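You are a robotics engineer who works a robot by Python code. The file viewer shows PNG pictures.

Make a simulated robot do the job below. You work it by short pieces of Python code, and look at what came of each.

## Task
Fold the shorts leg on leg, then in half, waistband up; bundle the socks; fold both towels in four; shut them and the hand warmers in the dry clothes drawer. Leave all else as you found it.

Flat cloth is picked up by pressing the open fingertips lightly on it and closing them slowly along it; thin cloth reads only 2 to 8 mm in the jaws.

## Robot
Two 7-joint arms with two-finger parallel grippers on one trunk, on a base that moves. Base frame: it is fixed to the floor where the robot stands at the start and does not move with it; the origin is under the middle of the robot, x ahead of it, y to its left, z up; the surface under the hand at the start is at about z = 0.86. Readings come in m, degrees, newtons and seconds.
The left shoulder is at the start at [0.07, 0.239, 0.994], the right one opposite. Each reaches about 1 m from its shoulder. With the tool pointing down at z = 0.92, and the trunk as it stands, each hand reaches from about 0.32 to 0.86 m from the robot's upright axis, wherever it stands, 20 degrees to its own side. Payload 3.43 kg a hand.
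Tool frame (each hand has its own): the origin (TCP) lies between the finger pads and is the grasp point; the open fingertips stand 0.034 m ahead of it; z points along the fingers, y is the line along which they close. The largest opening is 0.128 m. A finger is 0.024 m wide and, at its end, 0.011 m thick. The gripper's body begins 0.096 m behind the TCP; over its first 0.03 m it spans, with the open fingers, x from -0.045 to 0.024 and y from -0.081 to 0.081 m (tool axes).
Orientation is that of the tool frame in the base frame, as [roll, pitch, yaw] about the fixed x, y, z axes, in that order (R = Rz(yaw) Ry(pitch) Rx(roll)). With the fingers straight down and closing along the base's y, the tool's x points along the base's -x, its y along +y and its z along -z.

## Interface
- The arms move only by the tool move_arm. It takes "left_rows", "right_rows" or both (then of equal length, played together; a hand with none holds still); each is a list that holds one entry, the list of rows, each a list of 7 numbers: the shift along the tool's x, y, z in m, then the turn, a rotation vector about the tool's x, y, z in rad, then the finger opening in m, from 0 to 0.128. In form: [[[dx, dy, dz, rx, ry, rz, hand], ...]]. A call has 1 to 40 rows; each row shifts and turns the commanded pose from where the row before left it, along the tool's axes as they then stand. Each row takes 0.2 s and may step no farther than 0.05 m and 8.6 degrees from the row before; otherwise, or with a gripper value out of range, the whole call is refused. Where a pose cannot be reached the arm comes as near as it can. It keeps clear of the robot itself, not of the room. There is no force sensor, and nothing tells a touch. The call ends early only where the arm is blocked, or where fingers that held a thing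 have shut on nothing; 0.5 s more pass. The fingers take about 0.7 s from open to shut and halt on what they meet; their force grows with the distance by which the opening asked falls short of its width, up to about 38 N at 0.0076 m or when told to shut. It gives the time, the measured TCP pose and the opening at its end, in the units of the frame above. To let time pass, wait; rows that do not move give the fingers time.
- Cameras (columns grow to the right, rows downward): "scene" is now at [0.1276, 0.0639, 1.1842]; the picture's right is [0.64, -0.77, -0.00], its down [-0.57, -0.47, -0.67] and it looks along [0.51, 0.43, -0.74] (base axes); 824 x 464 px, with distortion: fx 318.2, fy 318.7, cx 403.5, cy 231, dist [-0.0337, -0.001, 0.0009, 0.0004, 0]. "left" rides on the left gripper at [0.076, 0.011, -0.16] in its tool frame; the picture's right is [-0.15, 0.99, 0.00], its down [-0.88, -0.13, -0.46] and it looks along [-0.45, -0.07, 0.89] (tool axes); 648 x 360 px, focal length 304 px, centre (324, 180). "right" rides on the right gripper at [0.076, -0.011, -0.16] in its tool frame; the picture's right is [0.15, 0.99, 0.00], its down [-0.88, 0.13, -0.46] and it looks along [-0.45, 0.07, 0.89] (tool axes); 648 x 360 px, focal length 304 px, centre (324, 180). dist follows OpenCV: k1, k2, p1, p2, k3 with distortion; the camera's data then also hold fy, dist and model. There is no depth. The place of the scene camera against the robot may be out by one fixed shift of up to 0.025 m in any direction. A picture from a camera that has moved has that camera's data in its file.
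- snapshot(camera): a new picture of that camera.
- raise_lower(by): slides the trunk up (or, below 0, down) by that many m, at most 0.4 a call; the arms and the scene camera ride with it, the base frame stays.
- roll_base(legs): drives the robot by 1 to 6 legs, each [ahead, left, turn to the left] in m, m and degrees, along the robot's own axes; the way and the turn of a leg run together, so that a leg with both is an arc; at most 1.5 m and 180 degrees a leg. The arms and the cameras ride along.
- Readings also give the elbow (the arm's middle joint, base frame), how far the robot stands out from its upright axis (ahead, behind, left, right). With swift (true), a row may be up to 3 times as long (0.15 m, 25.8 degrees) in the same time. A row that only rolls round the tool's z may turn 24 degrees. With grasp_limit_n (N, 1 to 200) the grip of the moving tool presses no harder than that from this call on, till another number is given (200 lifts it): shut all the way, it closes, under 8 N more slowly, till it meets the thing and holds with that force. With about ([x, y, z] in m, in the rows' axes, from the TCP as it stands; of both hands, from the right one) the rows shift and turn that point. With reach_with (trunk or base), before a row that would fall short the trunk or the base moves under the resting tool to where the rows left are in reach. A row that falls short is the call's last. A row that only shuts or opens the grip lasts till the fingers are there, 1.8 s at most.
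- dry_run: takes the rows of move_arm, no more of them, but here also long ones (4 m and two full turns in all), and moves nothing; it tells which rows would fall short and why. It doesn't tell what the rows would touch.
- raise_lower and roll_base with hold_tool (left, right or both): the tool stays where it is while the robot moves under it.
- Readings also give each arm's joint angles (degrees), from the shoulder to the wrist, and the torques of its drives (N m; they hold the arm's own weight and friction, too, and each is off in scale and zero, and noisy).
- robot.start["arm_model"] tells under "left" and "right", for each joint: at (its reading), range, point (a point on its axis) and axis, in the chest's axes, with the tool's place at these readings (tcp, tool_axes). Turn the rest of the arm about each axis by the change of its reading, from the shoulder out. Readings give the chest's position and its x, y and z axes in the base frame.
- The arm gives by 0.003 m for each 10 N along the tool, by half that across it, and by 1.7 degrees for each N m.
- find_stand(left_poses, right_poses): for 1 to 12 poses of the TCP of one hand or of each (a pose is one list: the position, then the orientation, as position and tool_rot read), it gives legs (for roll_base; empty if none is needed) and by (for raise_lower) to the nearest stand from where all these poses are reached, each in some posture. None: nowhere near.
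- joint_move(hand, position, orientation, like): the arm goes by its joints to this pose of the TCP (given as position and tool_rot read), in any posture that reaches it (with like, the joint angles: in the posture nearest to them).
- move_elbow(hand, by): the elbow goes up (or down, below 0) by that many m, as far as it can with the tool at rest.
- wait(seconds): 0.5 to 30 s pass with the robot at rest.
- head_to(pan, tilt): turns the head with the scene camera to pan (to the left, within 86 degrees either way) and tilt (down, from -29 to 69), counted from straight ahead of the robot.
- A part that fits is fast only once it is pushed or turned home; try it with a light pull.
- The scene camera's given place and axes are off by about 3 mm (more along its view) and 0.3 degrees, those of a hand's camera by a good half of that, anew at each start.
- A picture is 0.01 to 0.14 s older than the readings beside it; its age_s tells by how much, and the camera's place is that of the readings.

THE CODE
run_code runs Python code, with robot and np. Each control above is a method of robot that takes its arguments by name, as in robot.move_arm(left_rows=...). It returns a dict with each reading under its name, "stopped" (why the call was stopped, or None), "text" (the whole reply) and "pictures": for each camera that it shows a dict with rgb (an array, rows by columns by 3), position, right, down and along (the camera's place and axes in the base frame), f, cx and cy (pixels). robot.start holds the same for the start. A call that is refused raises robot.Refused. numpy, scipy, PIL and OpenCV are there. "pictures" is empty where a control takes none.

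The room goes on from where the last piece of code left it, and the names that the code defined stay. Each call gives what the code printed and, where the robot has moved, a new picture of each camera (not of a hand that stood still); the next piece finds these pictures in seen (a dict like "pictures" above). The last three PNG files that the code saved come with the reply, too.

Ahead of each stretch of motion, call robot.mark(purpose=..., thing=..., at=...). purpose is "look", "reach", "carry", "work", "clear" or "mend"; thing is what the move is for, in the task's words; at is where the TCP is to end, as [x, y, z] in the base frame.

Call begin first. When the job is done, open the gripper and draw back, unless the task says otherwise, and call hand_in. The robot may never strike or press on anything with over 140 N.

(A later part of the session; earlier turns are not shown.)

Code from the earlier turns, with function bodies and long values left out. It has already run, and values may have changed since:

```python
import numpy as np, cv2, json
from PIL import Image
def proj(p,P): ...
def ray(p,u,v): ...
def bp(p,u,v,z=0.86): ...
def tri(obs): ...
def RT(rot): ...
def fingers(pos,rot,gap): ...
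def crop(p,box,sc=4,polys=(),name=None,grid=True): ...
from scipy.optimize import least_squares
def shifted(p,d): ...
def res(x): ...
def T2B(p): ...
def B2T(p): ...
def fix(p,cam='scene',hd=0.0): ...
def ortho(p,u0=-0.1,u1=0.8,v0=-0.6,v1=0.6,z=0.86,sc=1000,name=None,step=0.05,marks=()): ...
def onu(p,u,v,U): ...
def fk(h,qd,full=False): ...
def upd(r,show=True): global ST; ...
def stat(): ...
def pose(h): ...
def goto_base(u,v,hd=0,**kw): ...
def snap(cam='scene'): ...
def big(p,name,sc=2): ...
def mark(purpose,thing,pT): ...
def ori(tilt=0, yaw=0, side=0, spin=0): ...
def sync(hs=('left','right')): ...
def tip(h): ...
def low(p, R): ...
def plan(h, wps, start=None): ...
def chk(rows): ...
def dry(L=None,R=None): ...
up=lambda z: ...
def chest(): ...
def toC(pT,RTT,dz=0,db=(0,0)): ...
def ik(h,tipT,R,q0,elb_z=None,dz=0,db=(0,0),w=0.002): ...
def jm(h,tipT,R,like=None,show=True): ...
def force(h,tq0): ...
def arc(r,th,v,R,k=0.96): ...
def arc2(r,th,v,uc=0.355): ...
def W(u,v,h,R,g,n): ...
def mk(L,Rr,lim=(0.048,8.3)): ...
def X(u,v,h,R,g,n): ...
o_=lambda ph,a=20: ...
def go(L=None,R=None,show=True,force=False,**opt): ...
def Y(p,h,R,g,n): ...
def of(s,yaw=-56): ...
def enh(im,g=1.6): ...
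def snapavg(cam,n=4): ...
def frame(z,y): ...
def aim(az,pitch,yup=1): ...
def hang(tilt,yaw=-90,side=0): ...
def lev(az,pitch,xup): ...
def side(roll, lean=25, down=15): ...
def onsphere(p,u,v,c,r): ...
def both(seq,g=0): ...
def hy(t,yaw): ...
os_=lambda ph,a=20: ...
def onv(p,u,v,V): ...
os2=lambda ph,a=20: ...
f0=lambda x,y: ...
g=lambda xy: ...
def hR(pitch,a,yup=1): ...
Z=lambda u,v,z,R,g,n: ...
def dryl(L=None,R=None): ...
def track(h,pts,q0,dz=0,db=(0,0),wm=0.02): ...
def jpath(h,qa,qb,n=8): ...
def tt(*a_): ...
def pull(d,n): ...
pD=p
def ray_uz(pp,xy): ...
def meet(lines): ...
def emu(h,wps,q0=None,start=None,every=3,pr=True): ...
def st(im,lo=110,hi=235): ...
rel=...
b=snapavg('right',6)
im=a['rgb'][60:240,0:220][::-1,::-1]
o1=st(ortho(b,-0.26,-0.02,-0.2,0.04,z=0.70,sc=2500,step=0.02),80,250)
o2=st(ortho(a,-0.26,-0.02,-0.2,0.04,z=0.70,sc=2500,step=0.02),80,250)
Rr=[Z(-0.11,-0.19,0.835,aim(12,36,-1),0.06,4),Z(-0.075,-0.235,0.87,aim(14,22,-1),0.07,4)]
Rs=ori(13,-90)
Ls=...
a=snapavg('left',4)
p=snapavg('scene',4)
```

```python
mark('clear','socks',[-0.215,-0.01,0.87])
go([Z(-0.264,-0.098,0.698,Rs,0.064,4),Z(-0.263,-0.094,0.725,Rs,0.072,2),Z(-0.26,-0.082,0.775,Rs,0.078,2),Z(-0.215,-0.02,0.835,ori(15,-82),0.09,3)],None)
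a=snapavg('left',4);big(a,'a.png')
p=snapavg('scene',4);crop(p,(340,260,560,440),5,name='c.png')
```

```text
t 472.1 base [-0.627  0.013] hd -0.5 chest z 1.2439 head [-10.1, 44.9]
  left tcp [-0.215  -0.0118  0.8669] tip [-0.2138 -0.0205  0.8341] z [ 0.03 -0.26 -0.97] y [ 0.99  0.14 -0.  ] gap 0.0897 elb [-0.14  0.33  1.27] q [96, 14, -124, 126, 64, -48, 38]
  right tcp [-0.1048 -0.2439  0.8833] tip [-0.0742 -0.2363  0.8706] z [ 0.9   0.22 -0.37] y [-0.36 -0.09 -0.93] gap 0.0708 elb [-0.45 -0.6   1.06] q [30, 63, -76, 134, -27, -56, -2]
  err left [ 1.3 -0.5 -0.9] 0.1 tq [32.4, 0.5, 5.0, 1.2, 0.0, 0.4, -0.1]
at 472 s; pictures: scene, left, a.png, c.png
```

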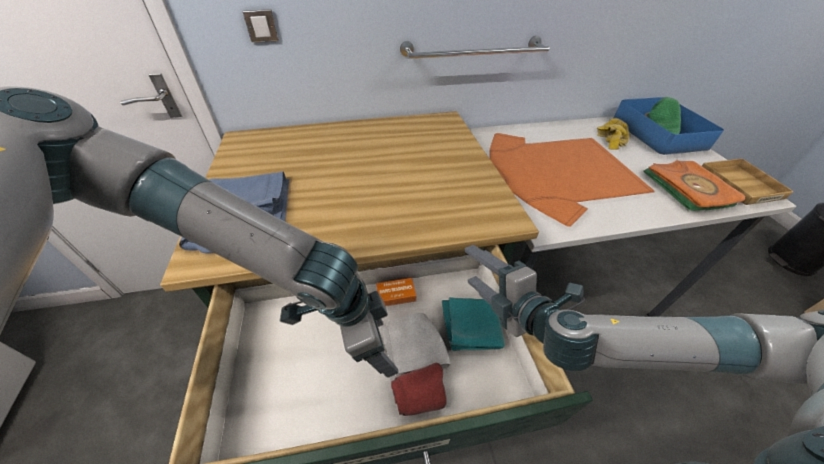

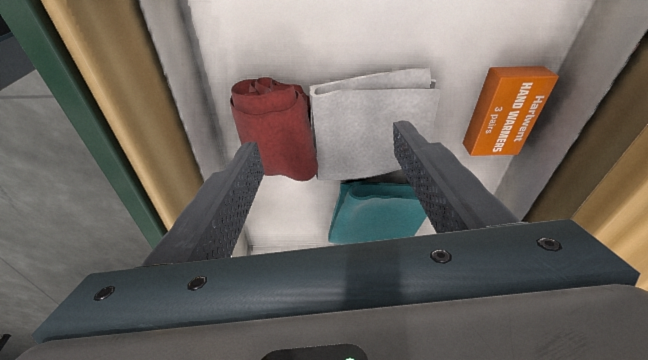

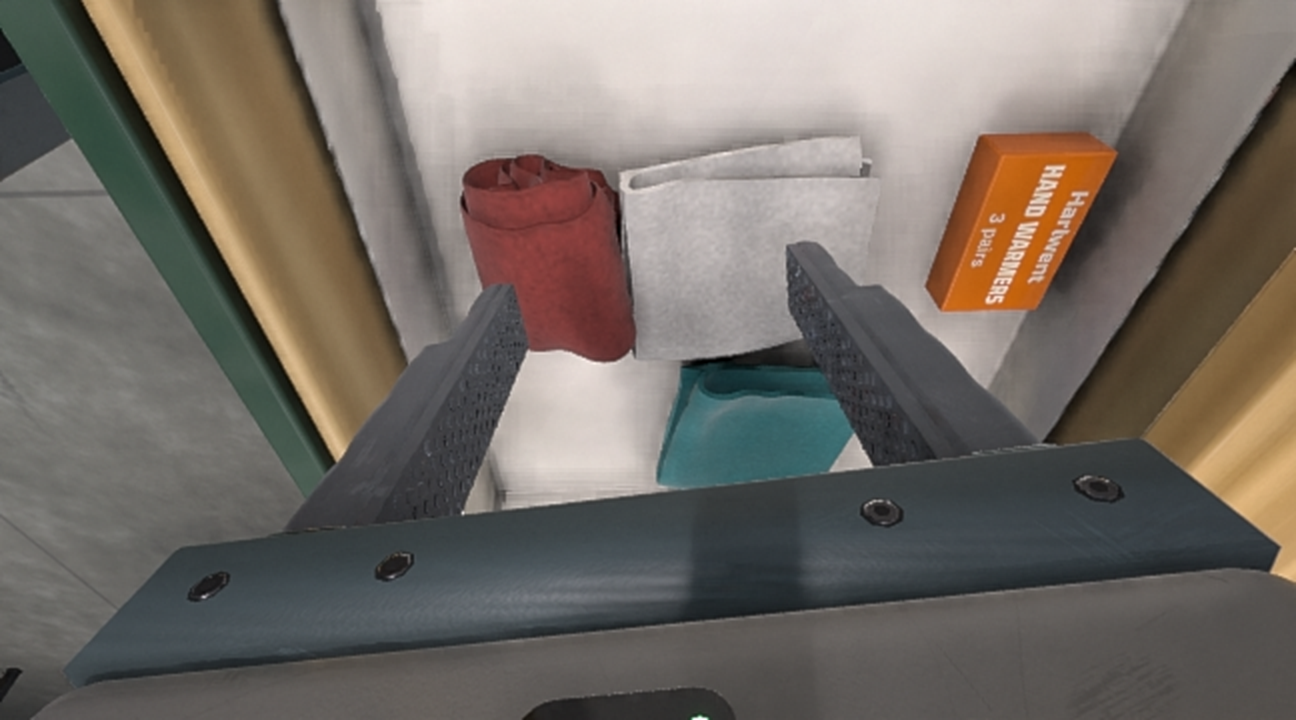

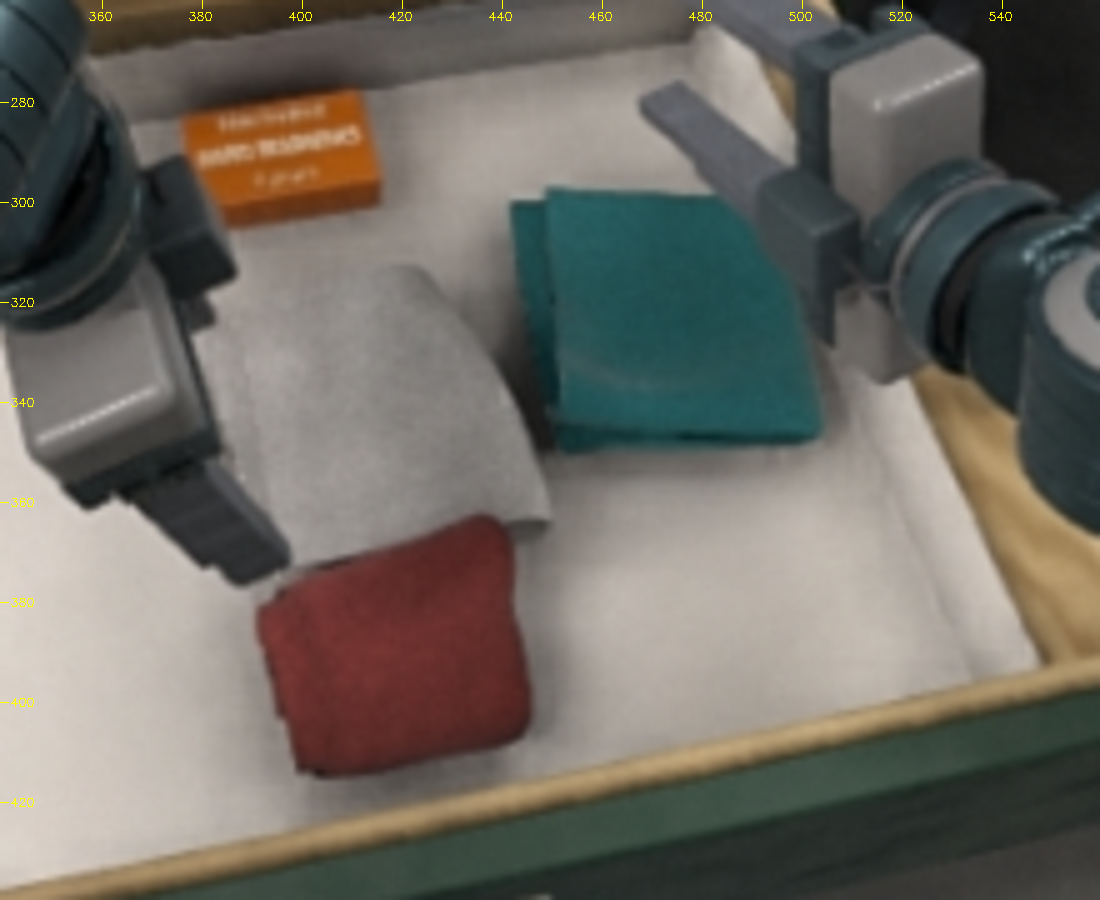

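```python
mark('reach','shorts',[0.24,0.345,0.90])
Rp=lambda y:ori(35,y)
Lp=[Z(-0.10,0.10,0.91,ori(22,-68),0.11,4),Z(0.10,0.27,0.95,ori(30,-52),0.128,6),Z(0.22,0.35,0.93,Rp(-45),0.128,4)]
def Wp(u,v,h,y,n): return W(u,v,h,Rp(y),0.128,n)
turn=[Wp(0.25,0.335,0.008,-45,3),Wp(0.25,0.335,0.008,-45,1),Wp(0.238,0.275,0.008,-15,7),Wp(0.208,0.222,0.008,15,7),Wp(0.155,0.205,0.008,45,7)]
emu('left',Lp+turn+[Wp(0.063,0.205,0.008,45,5)],every=4)
dryl(Lp+turn+[Wp(0.063,0.205,0.008,45,5)],None)
go(Lp,None)
a=snapavg('left',4);big(a,'a.png');ortho(a,0.0,0.42,0.1,0.5,z=0.875,sc=2200,step=0.02,name='o.png')
```

```text
4 [106, 37, -126, 122, 78, -40, 20] 0.0 elb [-0.21  0.48  1.33] wr [-0.14  0.19  1.16]
8 [105, 48, -122, 103, 100, -40, -9] 0.0 elb [-0.26  0.54  1.31] wr [-0.03  0.32  1.18]
12 [95, 46, -111, 72, 117, -45, -34] 0.0 elb [-0.24  0.53  1.26] wr [0.07 0.43 1.17]
16 [83, 33, -103, 41, 127, -49, -51] 0.0 elb [-0.19  0.45  1.19] wr [0.14 0.44 1.11]
20 [85, 34, -109, 48, 122, -40, -35] 0.0 elb [-0.19  0.46  1.2 ] wr [0.13 0.41 1.1 ]
24 [96, 29, -133, 64, 106, -23, 14] 0.0 elb [-0.17  0.43  1.26] wr [0.1  0.33 1.1 ]
28 [102, 20, -146, 72, 79, -24, 69] 0.0 elb [-0.15  0.37  1.31] wr [0.08 0.25 1.1 ]
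32 [103, 14, -145, 75, 72, -37, 96] 0.0 elb [-0.14  0.33  1.31] wr [0.07 0.18 1.1 ]
36 [103, 9, -144, 76, 77, -49, 111] 0.0 elb [-0.14  0.3   1.32] wr [0.06 0.13 1.1 ]
40 [104, 7, -144, 79, 80, -57, 124] 0.0 elb [-0.14  0.28  1.32] wr [0.04 0.1  1.1 ]
44 [109, 9, -146, 97, 73, -60, 139] 0.0 elb [-0.15  0.29  1.36] wr [-0.04  0.1   1.1 ]
every row is in reach
t 476.1 base [-0.627  0.013] hd -0.5 chest z 1.2438 head [-10.1, 44.9]
  left tcp [0.2071 0.3643 0.9572] tip [0.221  0.3506 0.9294] z [ 0.41 -0.41 -0.82] y [0.71 0.71 0.  ] gap 0.1279 elb [-0.22  0.51  1.23] q [89, 42, -106, 57, 122, -47, -42]
  right tcp [-0.1048 -0.2424  0.8838] tip [-0.0742 -0.2348  0.8711] z [ 0.9   0.22 -0.37] y [-0.36 -0.09 -0.93] gap 0.0708 elb [-0.45 -0.6   1.06] q [30, 63, -76, 134, -27, -56, -2]
  err left [ 0.9  0.5 -0.7] 0.1 tq [39.8, -0.5, 5.7, -0.9, 0.2, 0.8, -0.1]
at 476 s; pictures: scene, left, a.png, o.png
```

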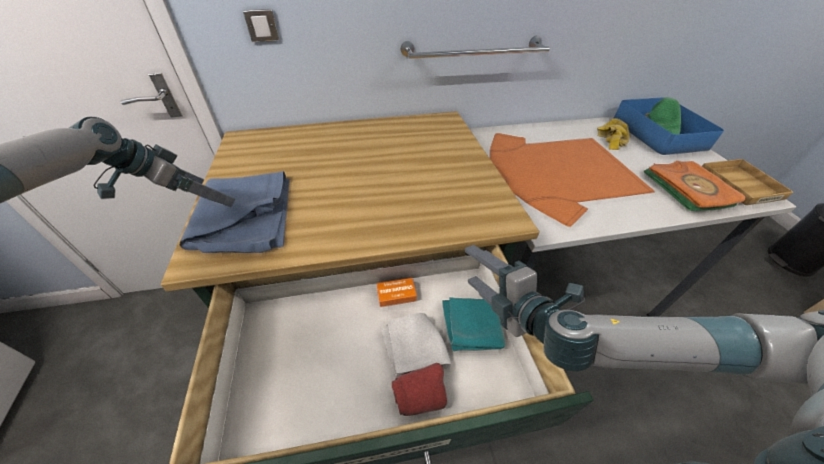

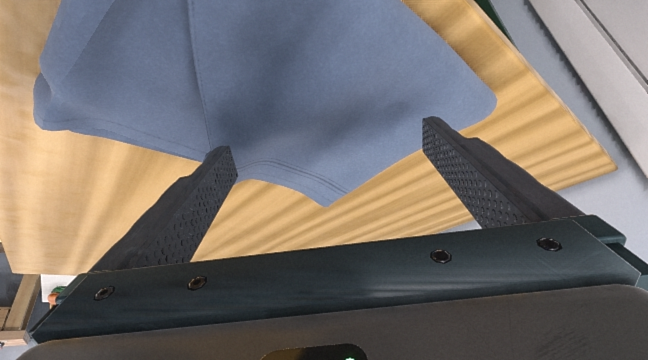

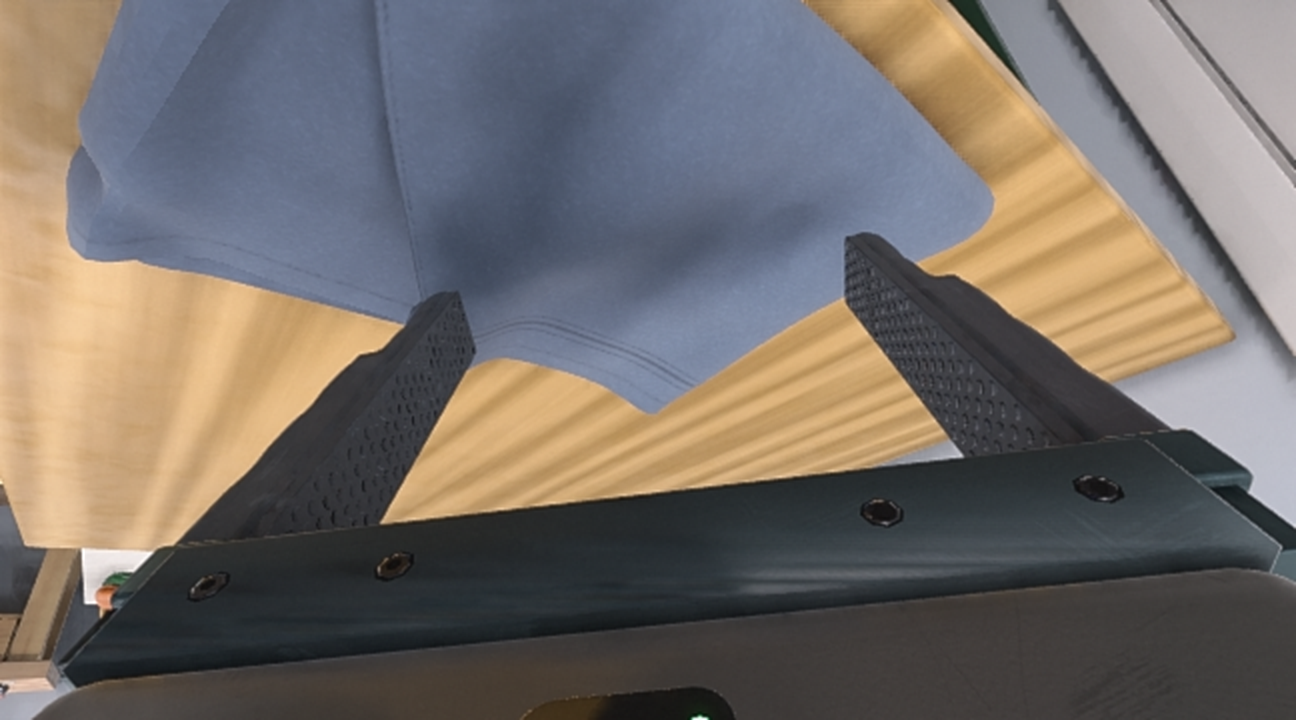

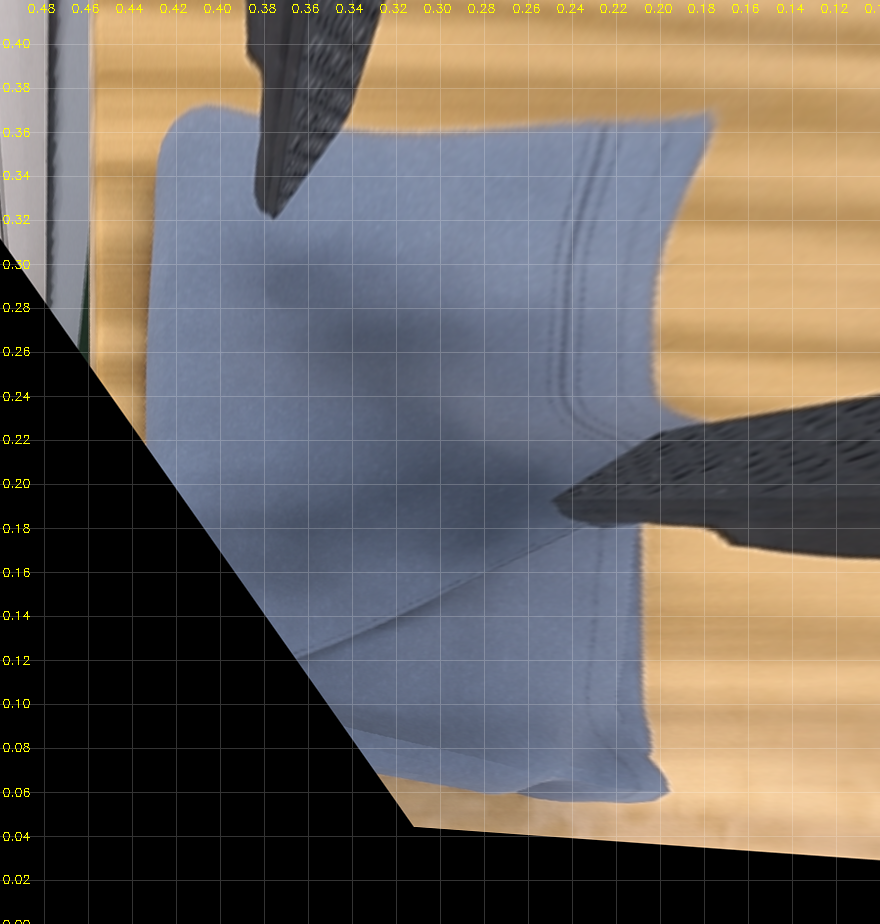

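```python
mark('carry','shorts',[0.205,0.24,0.903])
go([Wp(0.247,0.335,0.025,-45,2),Wp(0.247,0.335,0.008,-45,2),Wp(0.247,0.335,0.008,-45,1),Wp(0.236,0.275,0.008,-15,7),Wp(0.225,0.25,0.008,-3,3)],None)
p=snapavg('scene',4);crop(p,(170,130,380,280),5,name='c.png')
```

```text
t 479.7 base [-0.627  0.013] hd -0.5 chest z 1.2443 head [-10.1, 44.9]
  left tcp [0.2173 0.2506 0.9039] tip [0.2368 0.2498 0.8761] z [ 0.57 -0.02 -0.82] y [0.05 1.   0.01] gap 0.1277 elb [-0.17  0.43  1.26] q [95, 28, -125, 74, 69, -37, 63]
  right tcp [-0.1049 -0.2429  0.8837] tip [-0.0743 -0.2353  0.871 ] z [ 0.9   0.22 -0.37] y [-0.36 -0.09 -0.93] gap 0.0708 elb [-0.45 -0.6   1.06] q [30, 63, -76, 134, -27, -56, -2]
  err left [2.  0.1 1.2] 0.4 tq [38.4, -1.8, 4.9, -1.1, 0.1, 0.4, -0.0]
at 480 s; pictures: scene, left, c.png
```

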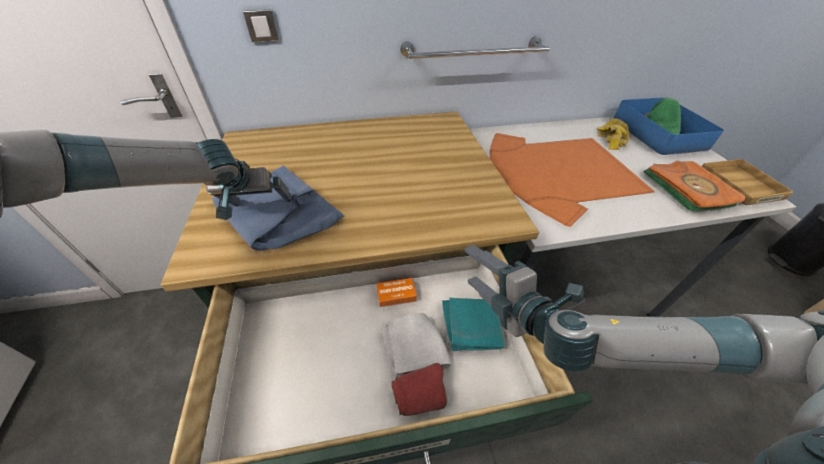

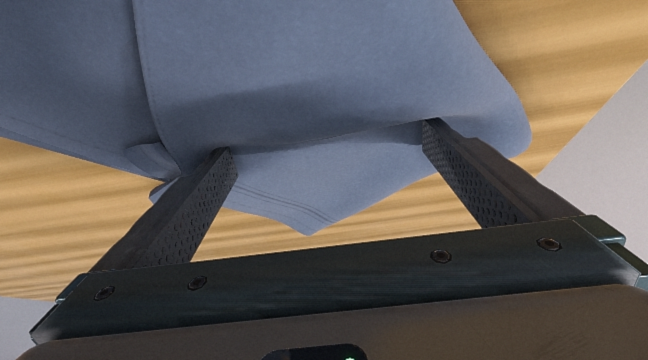

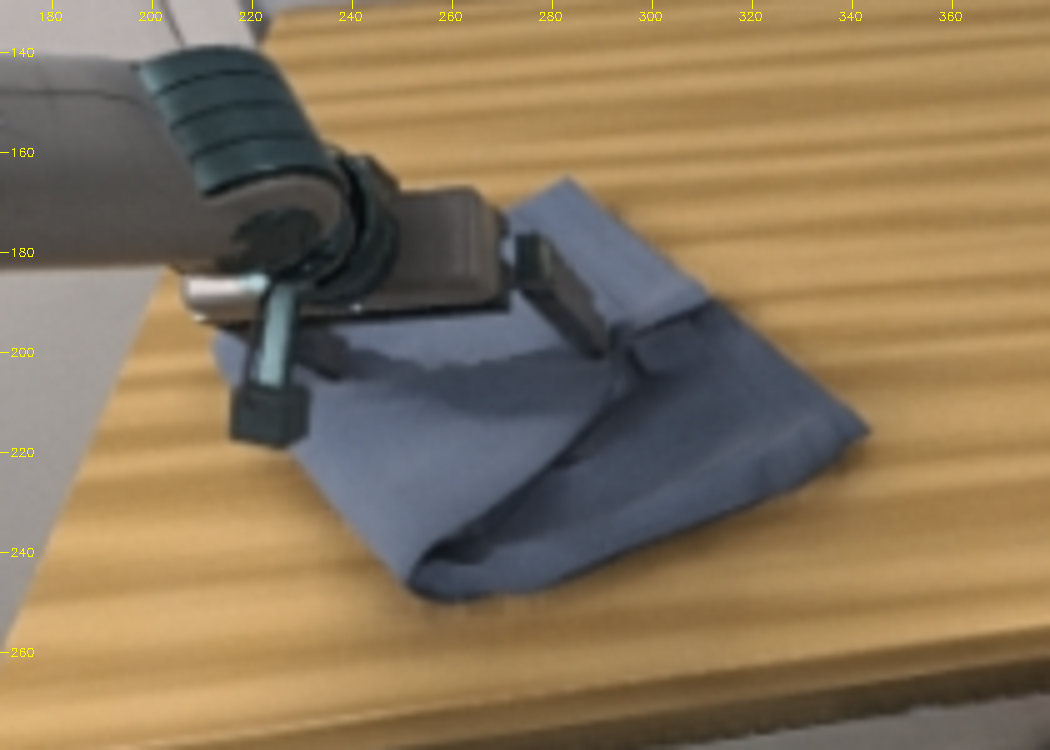

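```python
mark('carry','shorts',[0.12,0.195,0.903])
go([Wp(0.205,0.222,0.008,15,4),Wp(0.165,0.206,0.008,42,6),Wp(0.14,0.205,0.008,45,2)],None)
p=snapavg('scene',4);ortho(p,-0.05,0.35,-0.05,0.42,z=0.872,sc=2200,step=0.02,name='o.png')
a=snapavg('left',4);ortho(a,-0.05,0.35,-0.05,0.42,z=0.872,sc=2200,step=0.02,name='o2.png')
```

```text
t 482.9 base [-0.627  0.013] hd -0.5 chest z 1.2433 head [-10.1, 44.9]
  left tcp [0.1356 0.196  0.9037] tip [0.1496 0.2099 0.876 ] z [ 0.41  0.41 -0.81] y [-0.7   0.71 -0.  ] gap 0.1277 elb [-0.14  0.35  1.25] q [93, 17, -119, 80, 63, -76, 118]
  right tcp [-0.105  -0.2433  0.8835] tip [-0.0744 -0.2357  0.8708] z [ 0.9   0.22 -0.37] y [-0.36 -0.09 -0.93] gap 0.0708 elb [-0.45 -0.6   1.06] q [30, 63, -76, 134, -27, -56, -2]
  err left [ 2.4 -2.2  1. ] 0.5 tq [36.8, -0.5, 4.9, -0.3, 0.4, -0.4, -0.1]
at 483 s; pictures: scene, left, o.png, o2.png
```

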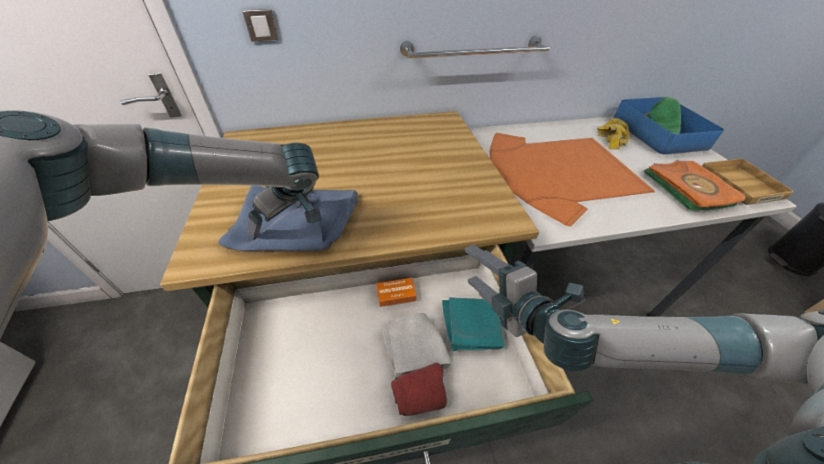

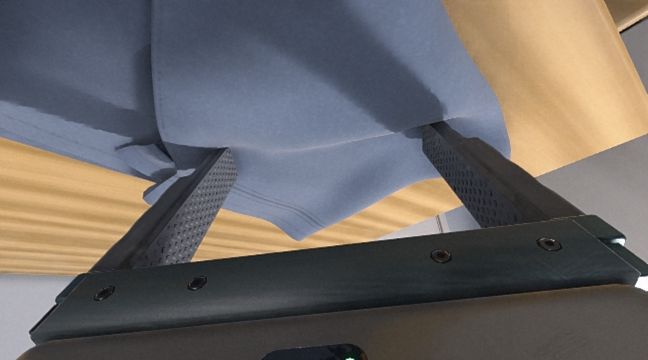

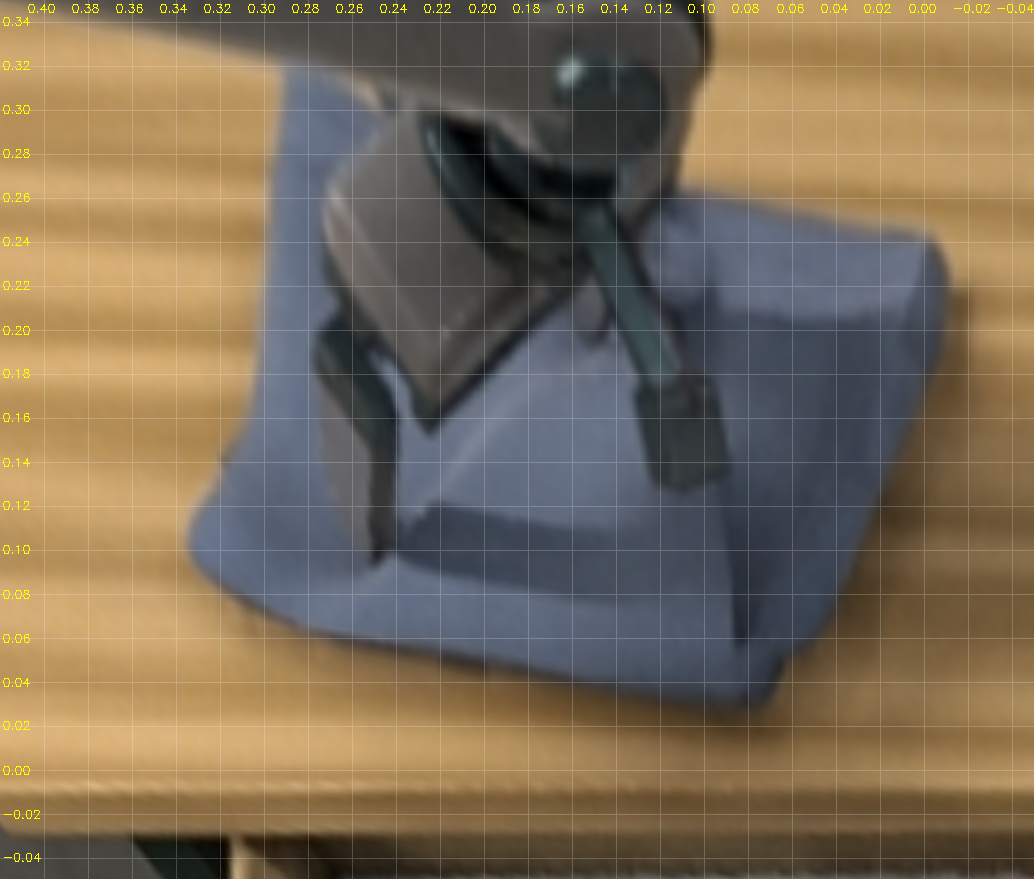

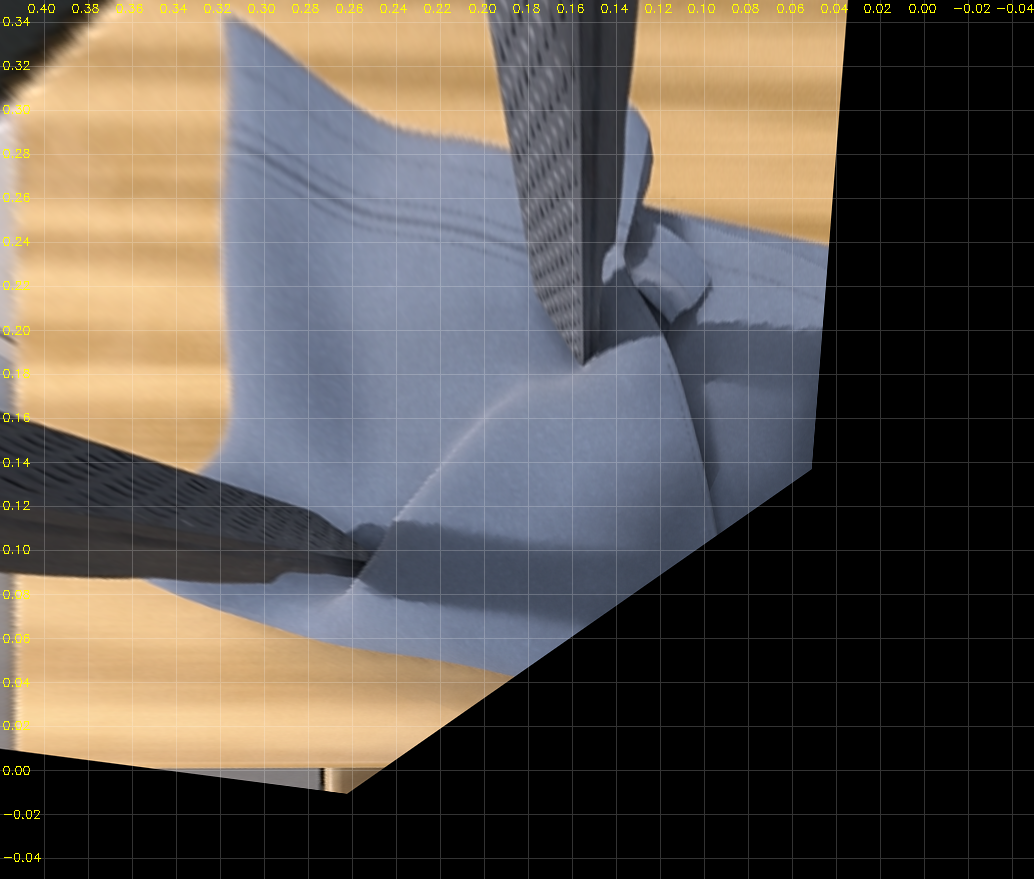

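```python
mark('reach','shorts',[0.14,0.2,0.94])
go([Wp(0.14,0.205,0.035,45,2),W(0.135,0.205,0.06,ori(28,25),0.128,3),W(0.14,0.205,0.06,ori(20,-9),0.115,5)],None)
p=snapavg('scene',4);ortho(p,-0.05,0.35,-0.05,0.42,z=0.872,sc=2200,step=0.02,name='o.png')
a=snapavg('left',4);ortho(a,-0.05,0.35,-0.05,0.42,z=0.872,sc=2200,step=0.02,name='o2.png')
```

```text
t 486.3 base [-0.627  0.013] hd -0.5 chest z 1.2435 head [-10.1, 44.9]
  left tcp [0.1406 0.205  0.9555] tip [0.1521 0.2032 0.9236] z [ 0.34 -0.05 -0.94] y [0.15 0.99 0.  ] gap 0.1157 elb [-0.18  0.44  1.28] q [98, 30, -114, 83, 84, -57, 48]
  right tcp [-0.1049 -0.243   0.8836] tip [-0.0743 -0.2354  0.8709] z [ 0.9   0.22 -0.37] y [-0.36 -0.09 -0.93] gap 0.0708 elb [-0.45 -0.6   1.06] q [30, 63, -76, 134, -27, -56, -2]
  err left [ 0.9 -0.1 -0.6] 0.3 tq [40.3, -1.0, 6.3, -1.4, -0.0, 0.5, -0.1]
at 486 s; pictures: scene, left, o.png, o2.png
```

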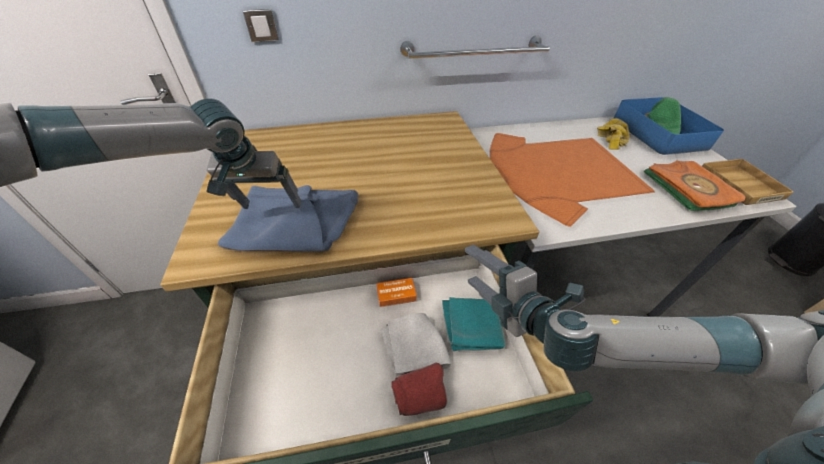

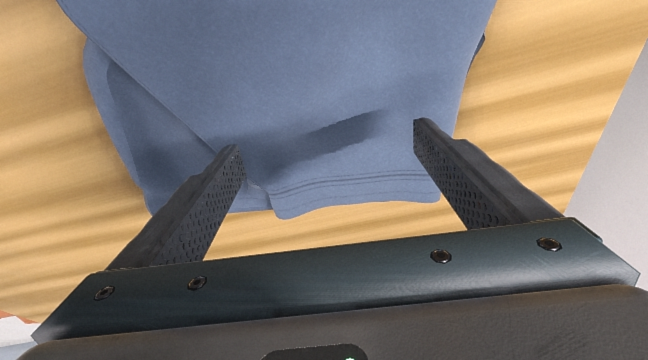

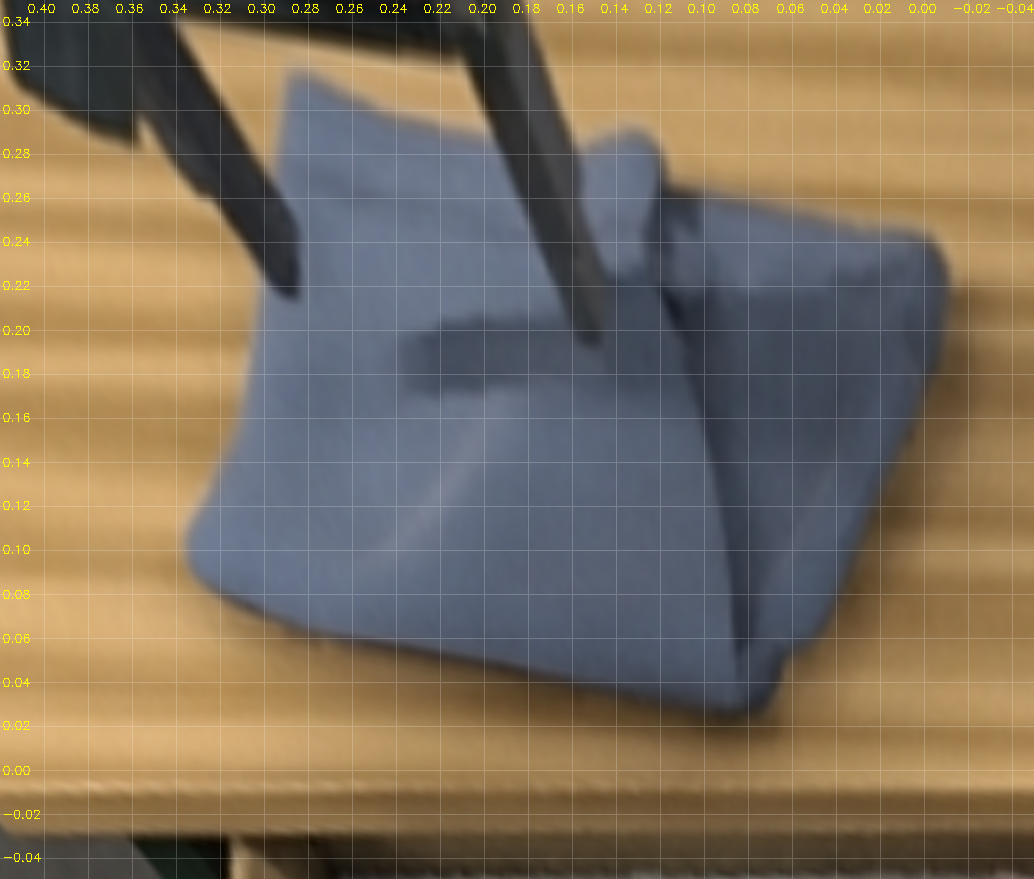

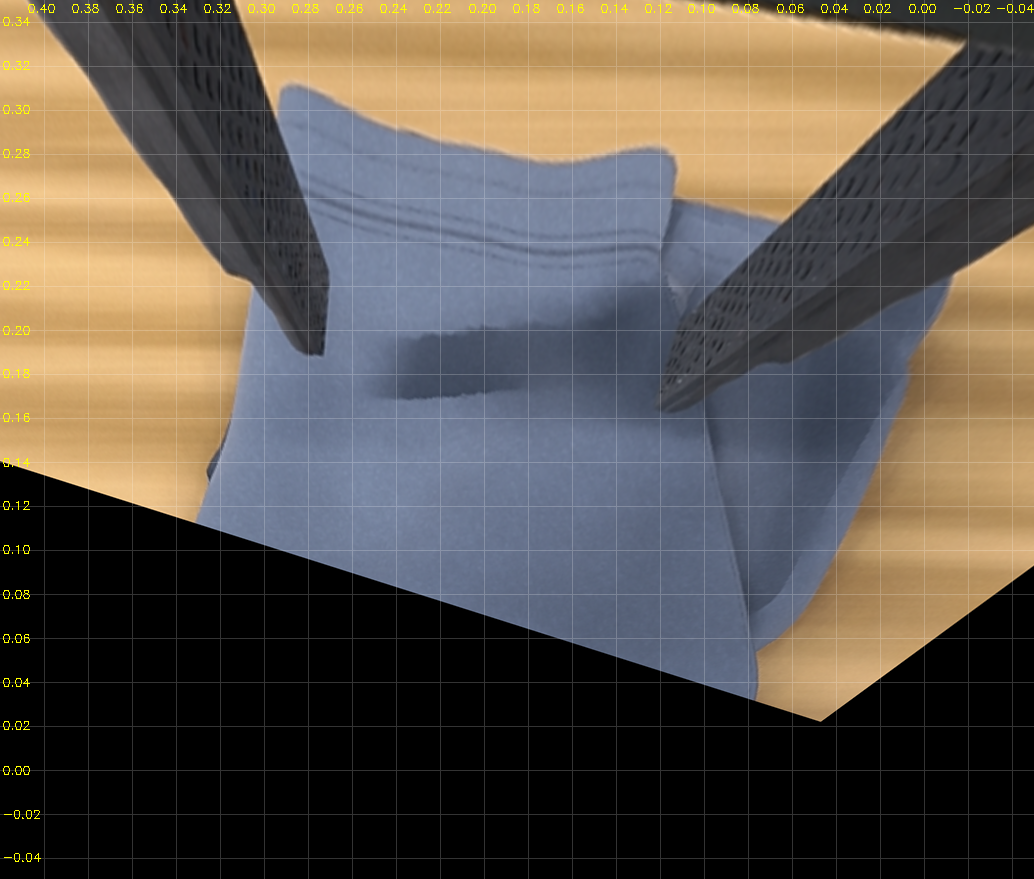

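```python
mark('carry','shorts',[0.045,0.2,0.904])
Wq=lambda u,v,h,y,n,t=20:W(u,v,h,ori(t,y),0.115,n)
go([Wq(0.138,0.205,0.025,-9,2),Wq(0.138,0.205,0.008,-9,2),Wq(0.138,0.205,0.008,-9,1),Wq(0.105,0.203,0.008,1,4),Wq(0.046,0.2,0.008,2,5),Wq(0.046,0.2,0.008,2,1),Wq(0.046,0.2,0.045,2,2),W(-0.01,0.235,0.075,ori(28,-25),0.10,4)],None)
p=snapavg('scene',4);ortho(p,-0.10,0.3,-0.05,0.42,z=0.872,sc=2200,step=0.02,name='o.png')
a=snapavg('left',4);big(a,'a.png')
```

```text
t 491.0 base [-0.627  0.013] hd -0.5 chest z 1.2443 head [-10.1, 44.9]
  left tcp [-0.0141  0.2374  0.9698] tip [5.000e-04 2.308e-01 9.398e-01] z [ 0.43 -0.19 -0.88] y [0.42 0.91 0.01] gap 0.0996 elb [-0.27  0.56  1.3 ] q [103, 51, -119, 120, 63, -51, 55]
  right tcp [-0.1046 -0.2428  0.8835] tip [-0.074  -0.2352  0.8708] z [ 0.9   0.22 -0.37] y [-0.36 -0.09 -0.93] gap 0.0708 elb [-0.45 -0.6   1.06] q [30, 63, -76, 134, -27, -56, -2]
  err left [ 0.7  0.2 -0.9] 0.4 tq [29.6, -2.4, 6.2, -0.3, -0.1, 0.4, -0.1]
at 491 s; pictures: scene, left, o.png, a.png
```

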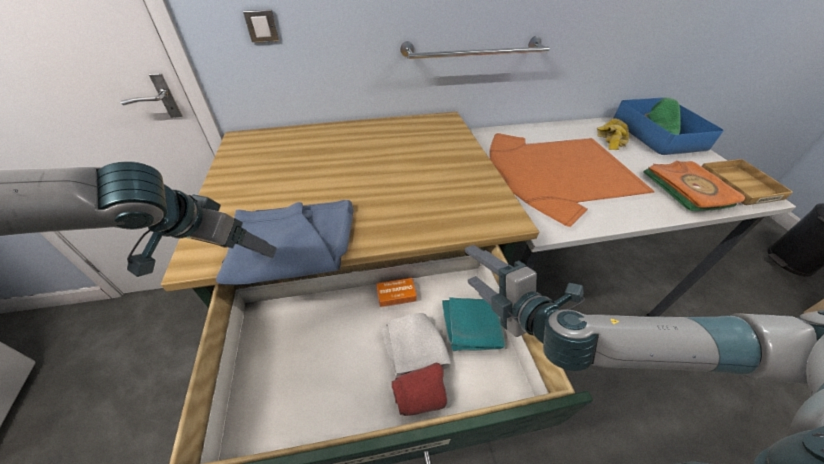

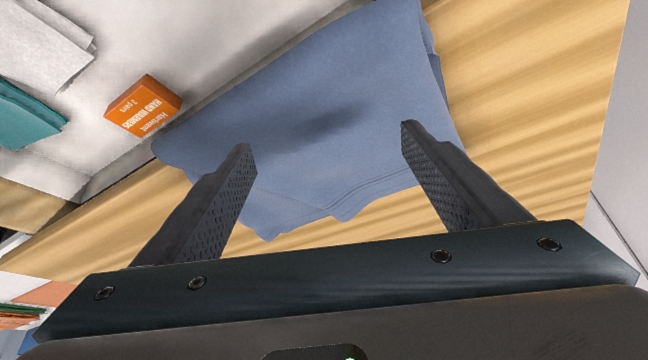

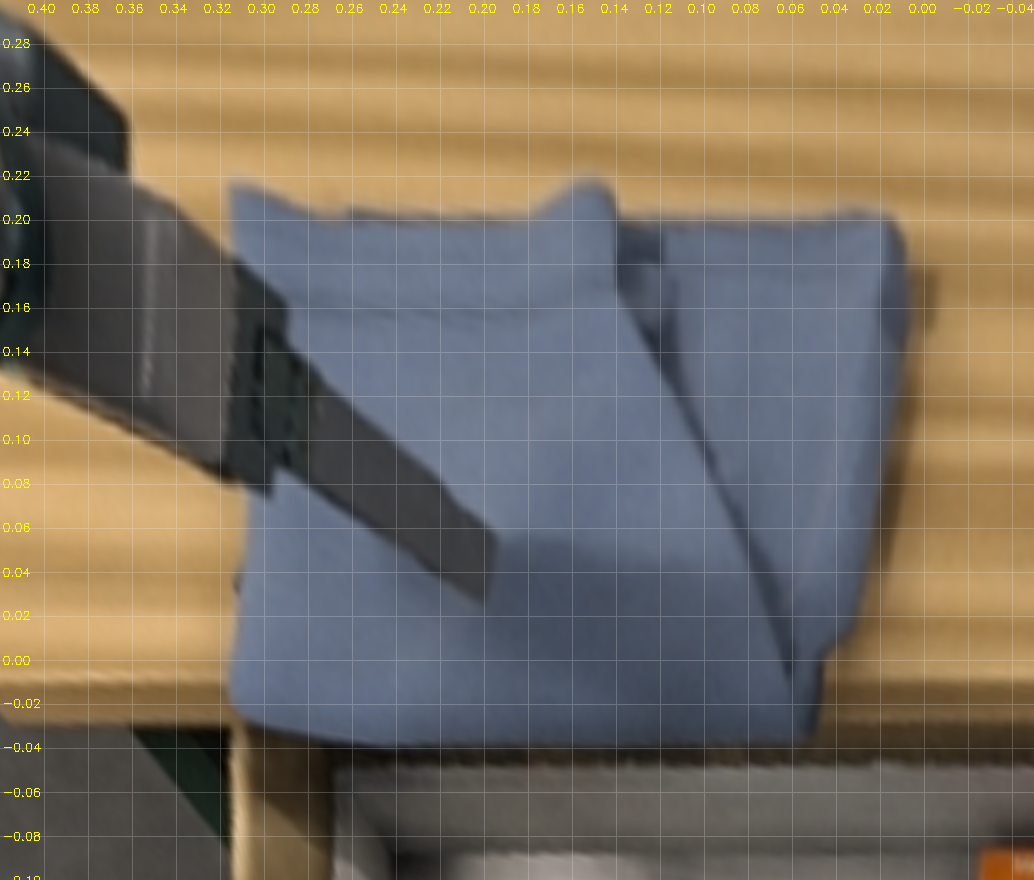

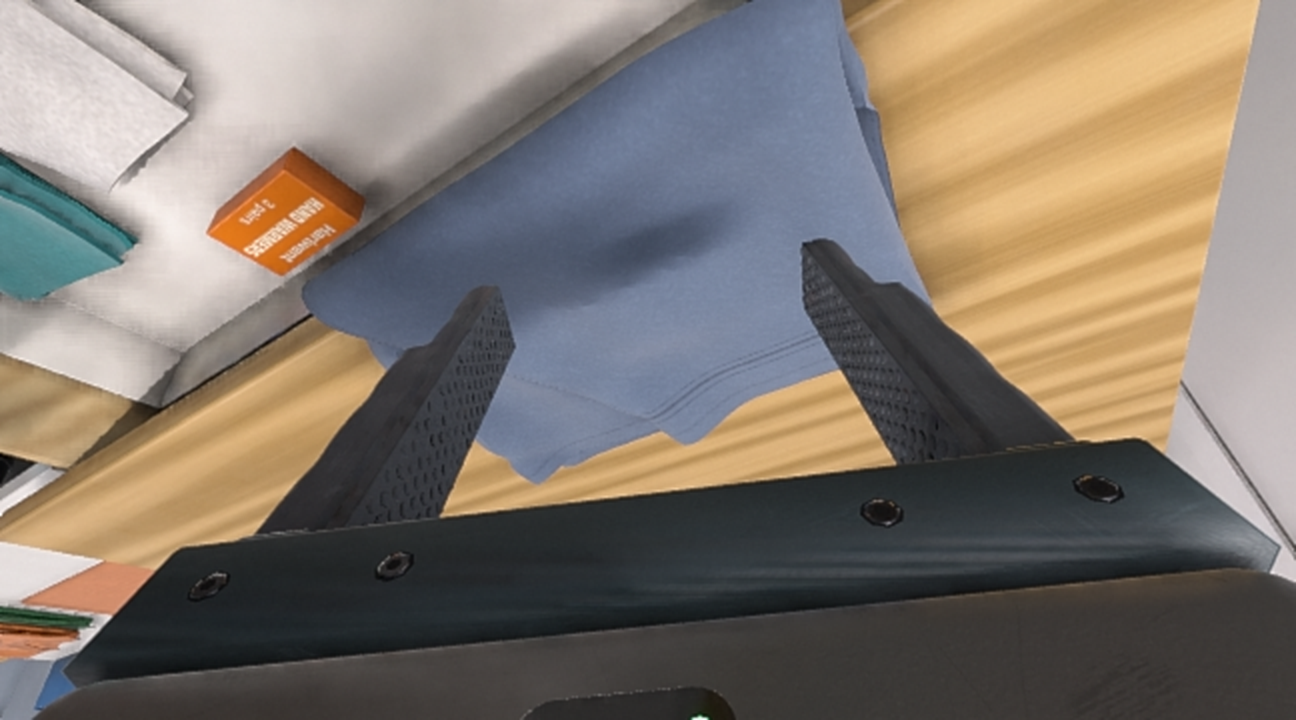

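```python
def fit(obs):
    f=lambda x:np.concatenate([proj(pD,T2B([x[0]-d,x[1],x[2]]))-np.array(g(xy)) for d,xy in obs])
    o=least_squares(f,[0.013,-0.36,0.82]);return o.x.round(4),o.fun.round(1)
print('panel top front right',fit([(0.235,(1101,644)),(0.31,(1139,714)),(0.39,(1187,799))]))
print('wall top right inner',fit([(0.235,(1062,632)),(0.31,(1099,701)),(0.39,(1140,785))]))
crop(p,(540,370,610,420),12,name='c.png')
db=(-0.15,0.09)
vL,vR=0.28,0.088
seq=[(-0.085,0.866,20),(-0.006,0.865,20),(-0.03,0.93,28),(-0.06,1.05,38),(-0.035,0.885,45),(-0.15,0.785,58),(-0.24,0.718,82),(-0.28,0.72,88)]
for h,v_,az,yu,q0 in(('left',vL,-4,1,[50,40,-90,110,-20,-60,0]),('right',vR,8,-1,[42,16,-84,113,-25,-82,-12])):
    for o in track(h,[([u,v_,z],aim(az,pt,yu)) for u,z,pt in seq],q0,db=db): print(h,o)
```

```text
panel top front right (array([ 0.0189, -0.3715,  0.8262]), array([ 0.3,  0. ,  0.2, -0.4, -0.4,  0.3]))
wall top right inner (array([ 0.0371, -0.3353,  0.8304]), array([ 0.5,  0.2, -0.7, -0.4,  0.3,  0.2]))
left ([43, 43, -77, 115, -19, -67, -4], 0.0, [-0.47, 0.6, 1.0])
left ([45, 38, -72, 102, -15, -57, -8], 0.0, [-0.45, 0.58, 1.0])
left ([52, 41, -70, 113, 5, -68, -18], 0.0, [-0.43, 0.59, 1.04])
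left ([78, 44, -79, 121, 34, -80, -16], 0.0, [-0.38, 0.61, 1.18])
left ([65, 40, -82, 107, 27, -69, -19], 0.0, [-0.39, 0.59, 1.1])
left ([57, 42, -85, 114, 30, -74, -15], 0.0, [-0.42, 0.6, 1.06])
left ([59, 40, -90, 108, 53, -76, -21], 0.0, [-0.41, 0.58, 1.06])
left ([61, 40, -93, 111, 59, -77, -19], 0.0, [-0.4, 0.59, 1.08])
right ([39, 21, -72, 108, -22, -71, -17], 0.0, [-0.45, -0.27, 0.93])
right ([43, 18, -68, 94, -18, -62, -19], 0.0, [-0.42, -0.24, 0.95])
right ([49, 19, -66, 105, -1, -76, -27], 0.0, [-0.39, -0.25, 0.98])
right ([82, 23, -85, 113, 33, -86, -9], 0.0, [-0.31, -0.28, 1.19])
right ([70, 20, -88, 98, 27, -74, -13], 0.0, [-0.33, -0.26, 1.1])
right ([63, 21, -93, 105, 31, -79, -8], 0.0, [-0.35, -0.26, 1.06])
right ([64, 18, -96, 98, 55, -79, -13], 0.0, [-0.34, -0.24, 1.06])
right ([66, 17, -99, 101, 62, -79, -10], 0.0, [-0.33, -0.24, 1.07])
at 491 s; pictures: c.png
```

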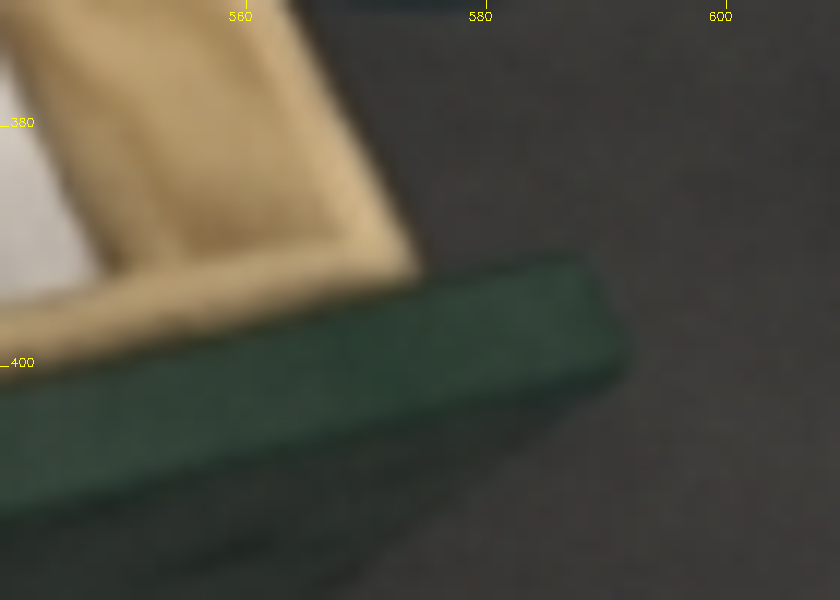

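```python
mark('reach','shorts',[-0.115,0.18,0.878])
goto_base(-0.777,0.10);sync()
RL=lambda pt,az=-4:aim(az,pt,1);RR=lambda pt,az=6:aim(az,pt,-1)
Lg=[Z(-0.085,vL+0.005,0.864,RL(22),0.075,9)]
Rg_=[Z(-0.15,-0.02,0.872,RR(22,11),0.07,4),Z(-0.085,vR-0.008,0.864,RR(22),0.075,5)]
emu('left',Lg);emu('right',Rg_)
go(Lg,Rg_)
a=snapavg('left',4);b=snapavg('right',4);big(a,'a.png');big(b,'b.png')
```

```text
t 493.3 base [-0.776  0.097] hd 0.2 chest z 1.2443 head [-10.1, 44.9]
  left tcp [-0.1633  0.3305  0.9696] tip [-0.1487  0.324   0.9396] z [ 0.43 -0.19 -0.88] y [0.41 0.91 0.  ] gap 0.0996 elb [-0.42  0.65  1.3 ] q [103, 51, -119, 120, 63, -51, 55]
  right tcp [-0.2493 -0.1504  0.8837] tip [-0.2188 -0.1424  0.871 ] z [ 0.9   0.23 -0.37] y [-0.36 -0.1  -0.93] gap 0.0708 elb [-0.59 -0.51  1.06] q [30, 63, -76, 134, -27, -56, -2]
3 [99, 44, -123, 123, 36, -61, 55] 0.0 elb [-0.38  0.61  1.28] wr [-0.3   0.32  1.13]
6 [93, 37, -130, 122, 11, -71, 50] 0.0 elb [-0.35  0.57  1.24] wr [-0.32  0.3   1.05]
9 [88, 31, -140, 116, -11, -78, 42] 0.0 elb [-0.33  0.54  1.21] wr [-0.33  0.3   0.97]
3 [37, 45, -76, 128, -20, -68, -11] 0.0 elb [-0.51 -0.42  0.99] wr [-0.41 -0.1   0.97]
6 [40, 32, -76, 119, -18, -74, -13] 0.0 elb [-0.45 -0.34  0.96] wr [-0.37 -0.01  0.97]
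9 [42, 22, -76, 109, -19, -76, -13] 0.0 elb [-0.43 -0.27  0.95] wr [-0.33  0.05  0.97]
t 497.0 base [-0.776  0.097] hd 0.2 chest z 1.2439 head [-10.1, 44.9]
  left tcp [-0.1162  0.2865  0.8771] tip [-0.0847  0.2843  0.8645] z [ 0.93 -0.07 -0.37] y [ 0.37 -0.02  0.93] gap 0.0757 elb [-0.37  0.58  1.15] q [78, 38, -124, 116, -14, -76, 28]
  right tcp [-0.1167  0.0762  0.8767] tip [-0.0854  0.0796  0.8639] z [ 0.92  0.1  -0.38] y [-0.37 -0.04 -0.93] gap 0.0738 elb [-0.43 -0.27  0.95] q [42, 22, -76, 110, -19, -77, -14]
  err left [ 0.3 -0.7  0.4] 0.2 tq [29.7, 0.6, 5.2, 2.1, -0.6, -0.9, -0.1]
  err right [-0.4 -0.5 -0. ] 0.4 tq [25.1, 0.8, 5.6, 4.8, -1.0, 0.3, 0.1]
at 497 s; pictures: scene, right, left, a.png, b.png
```

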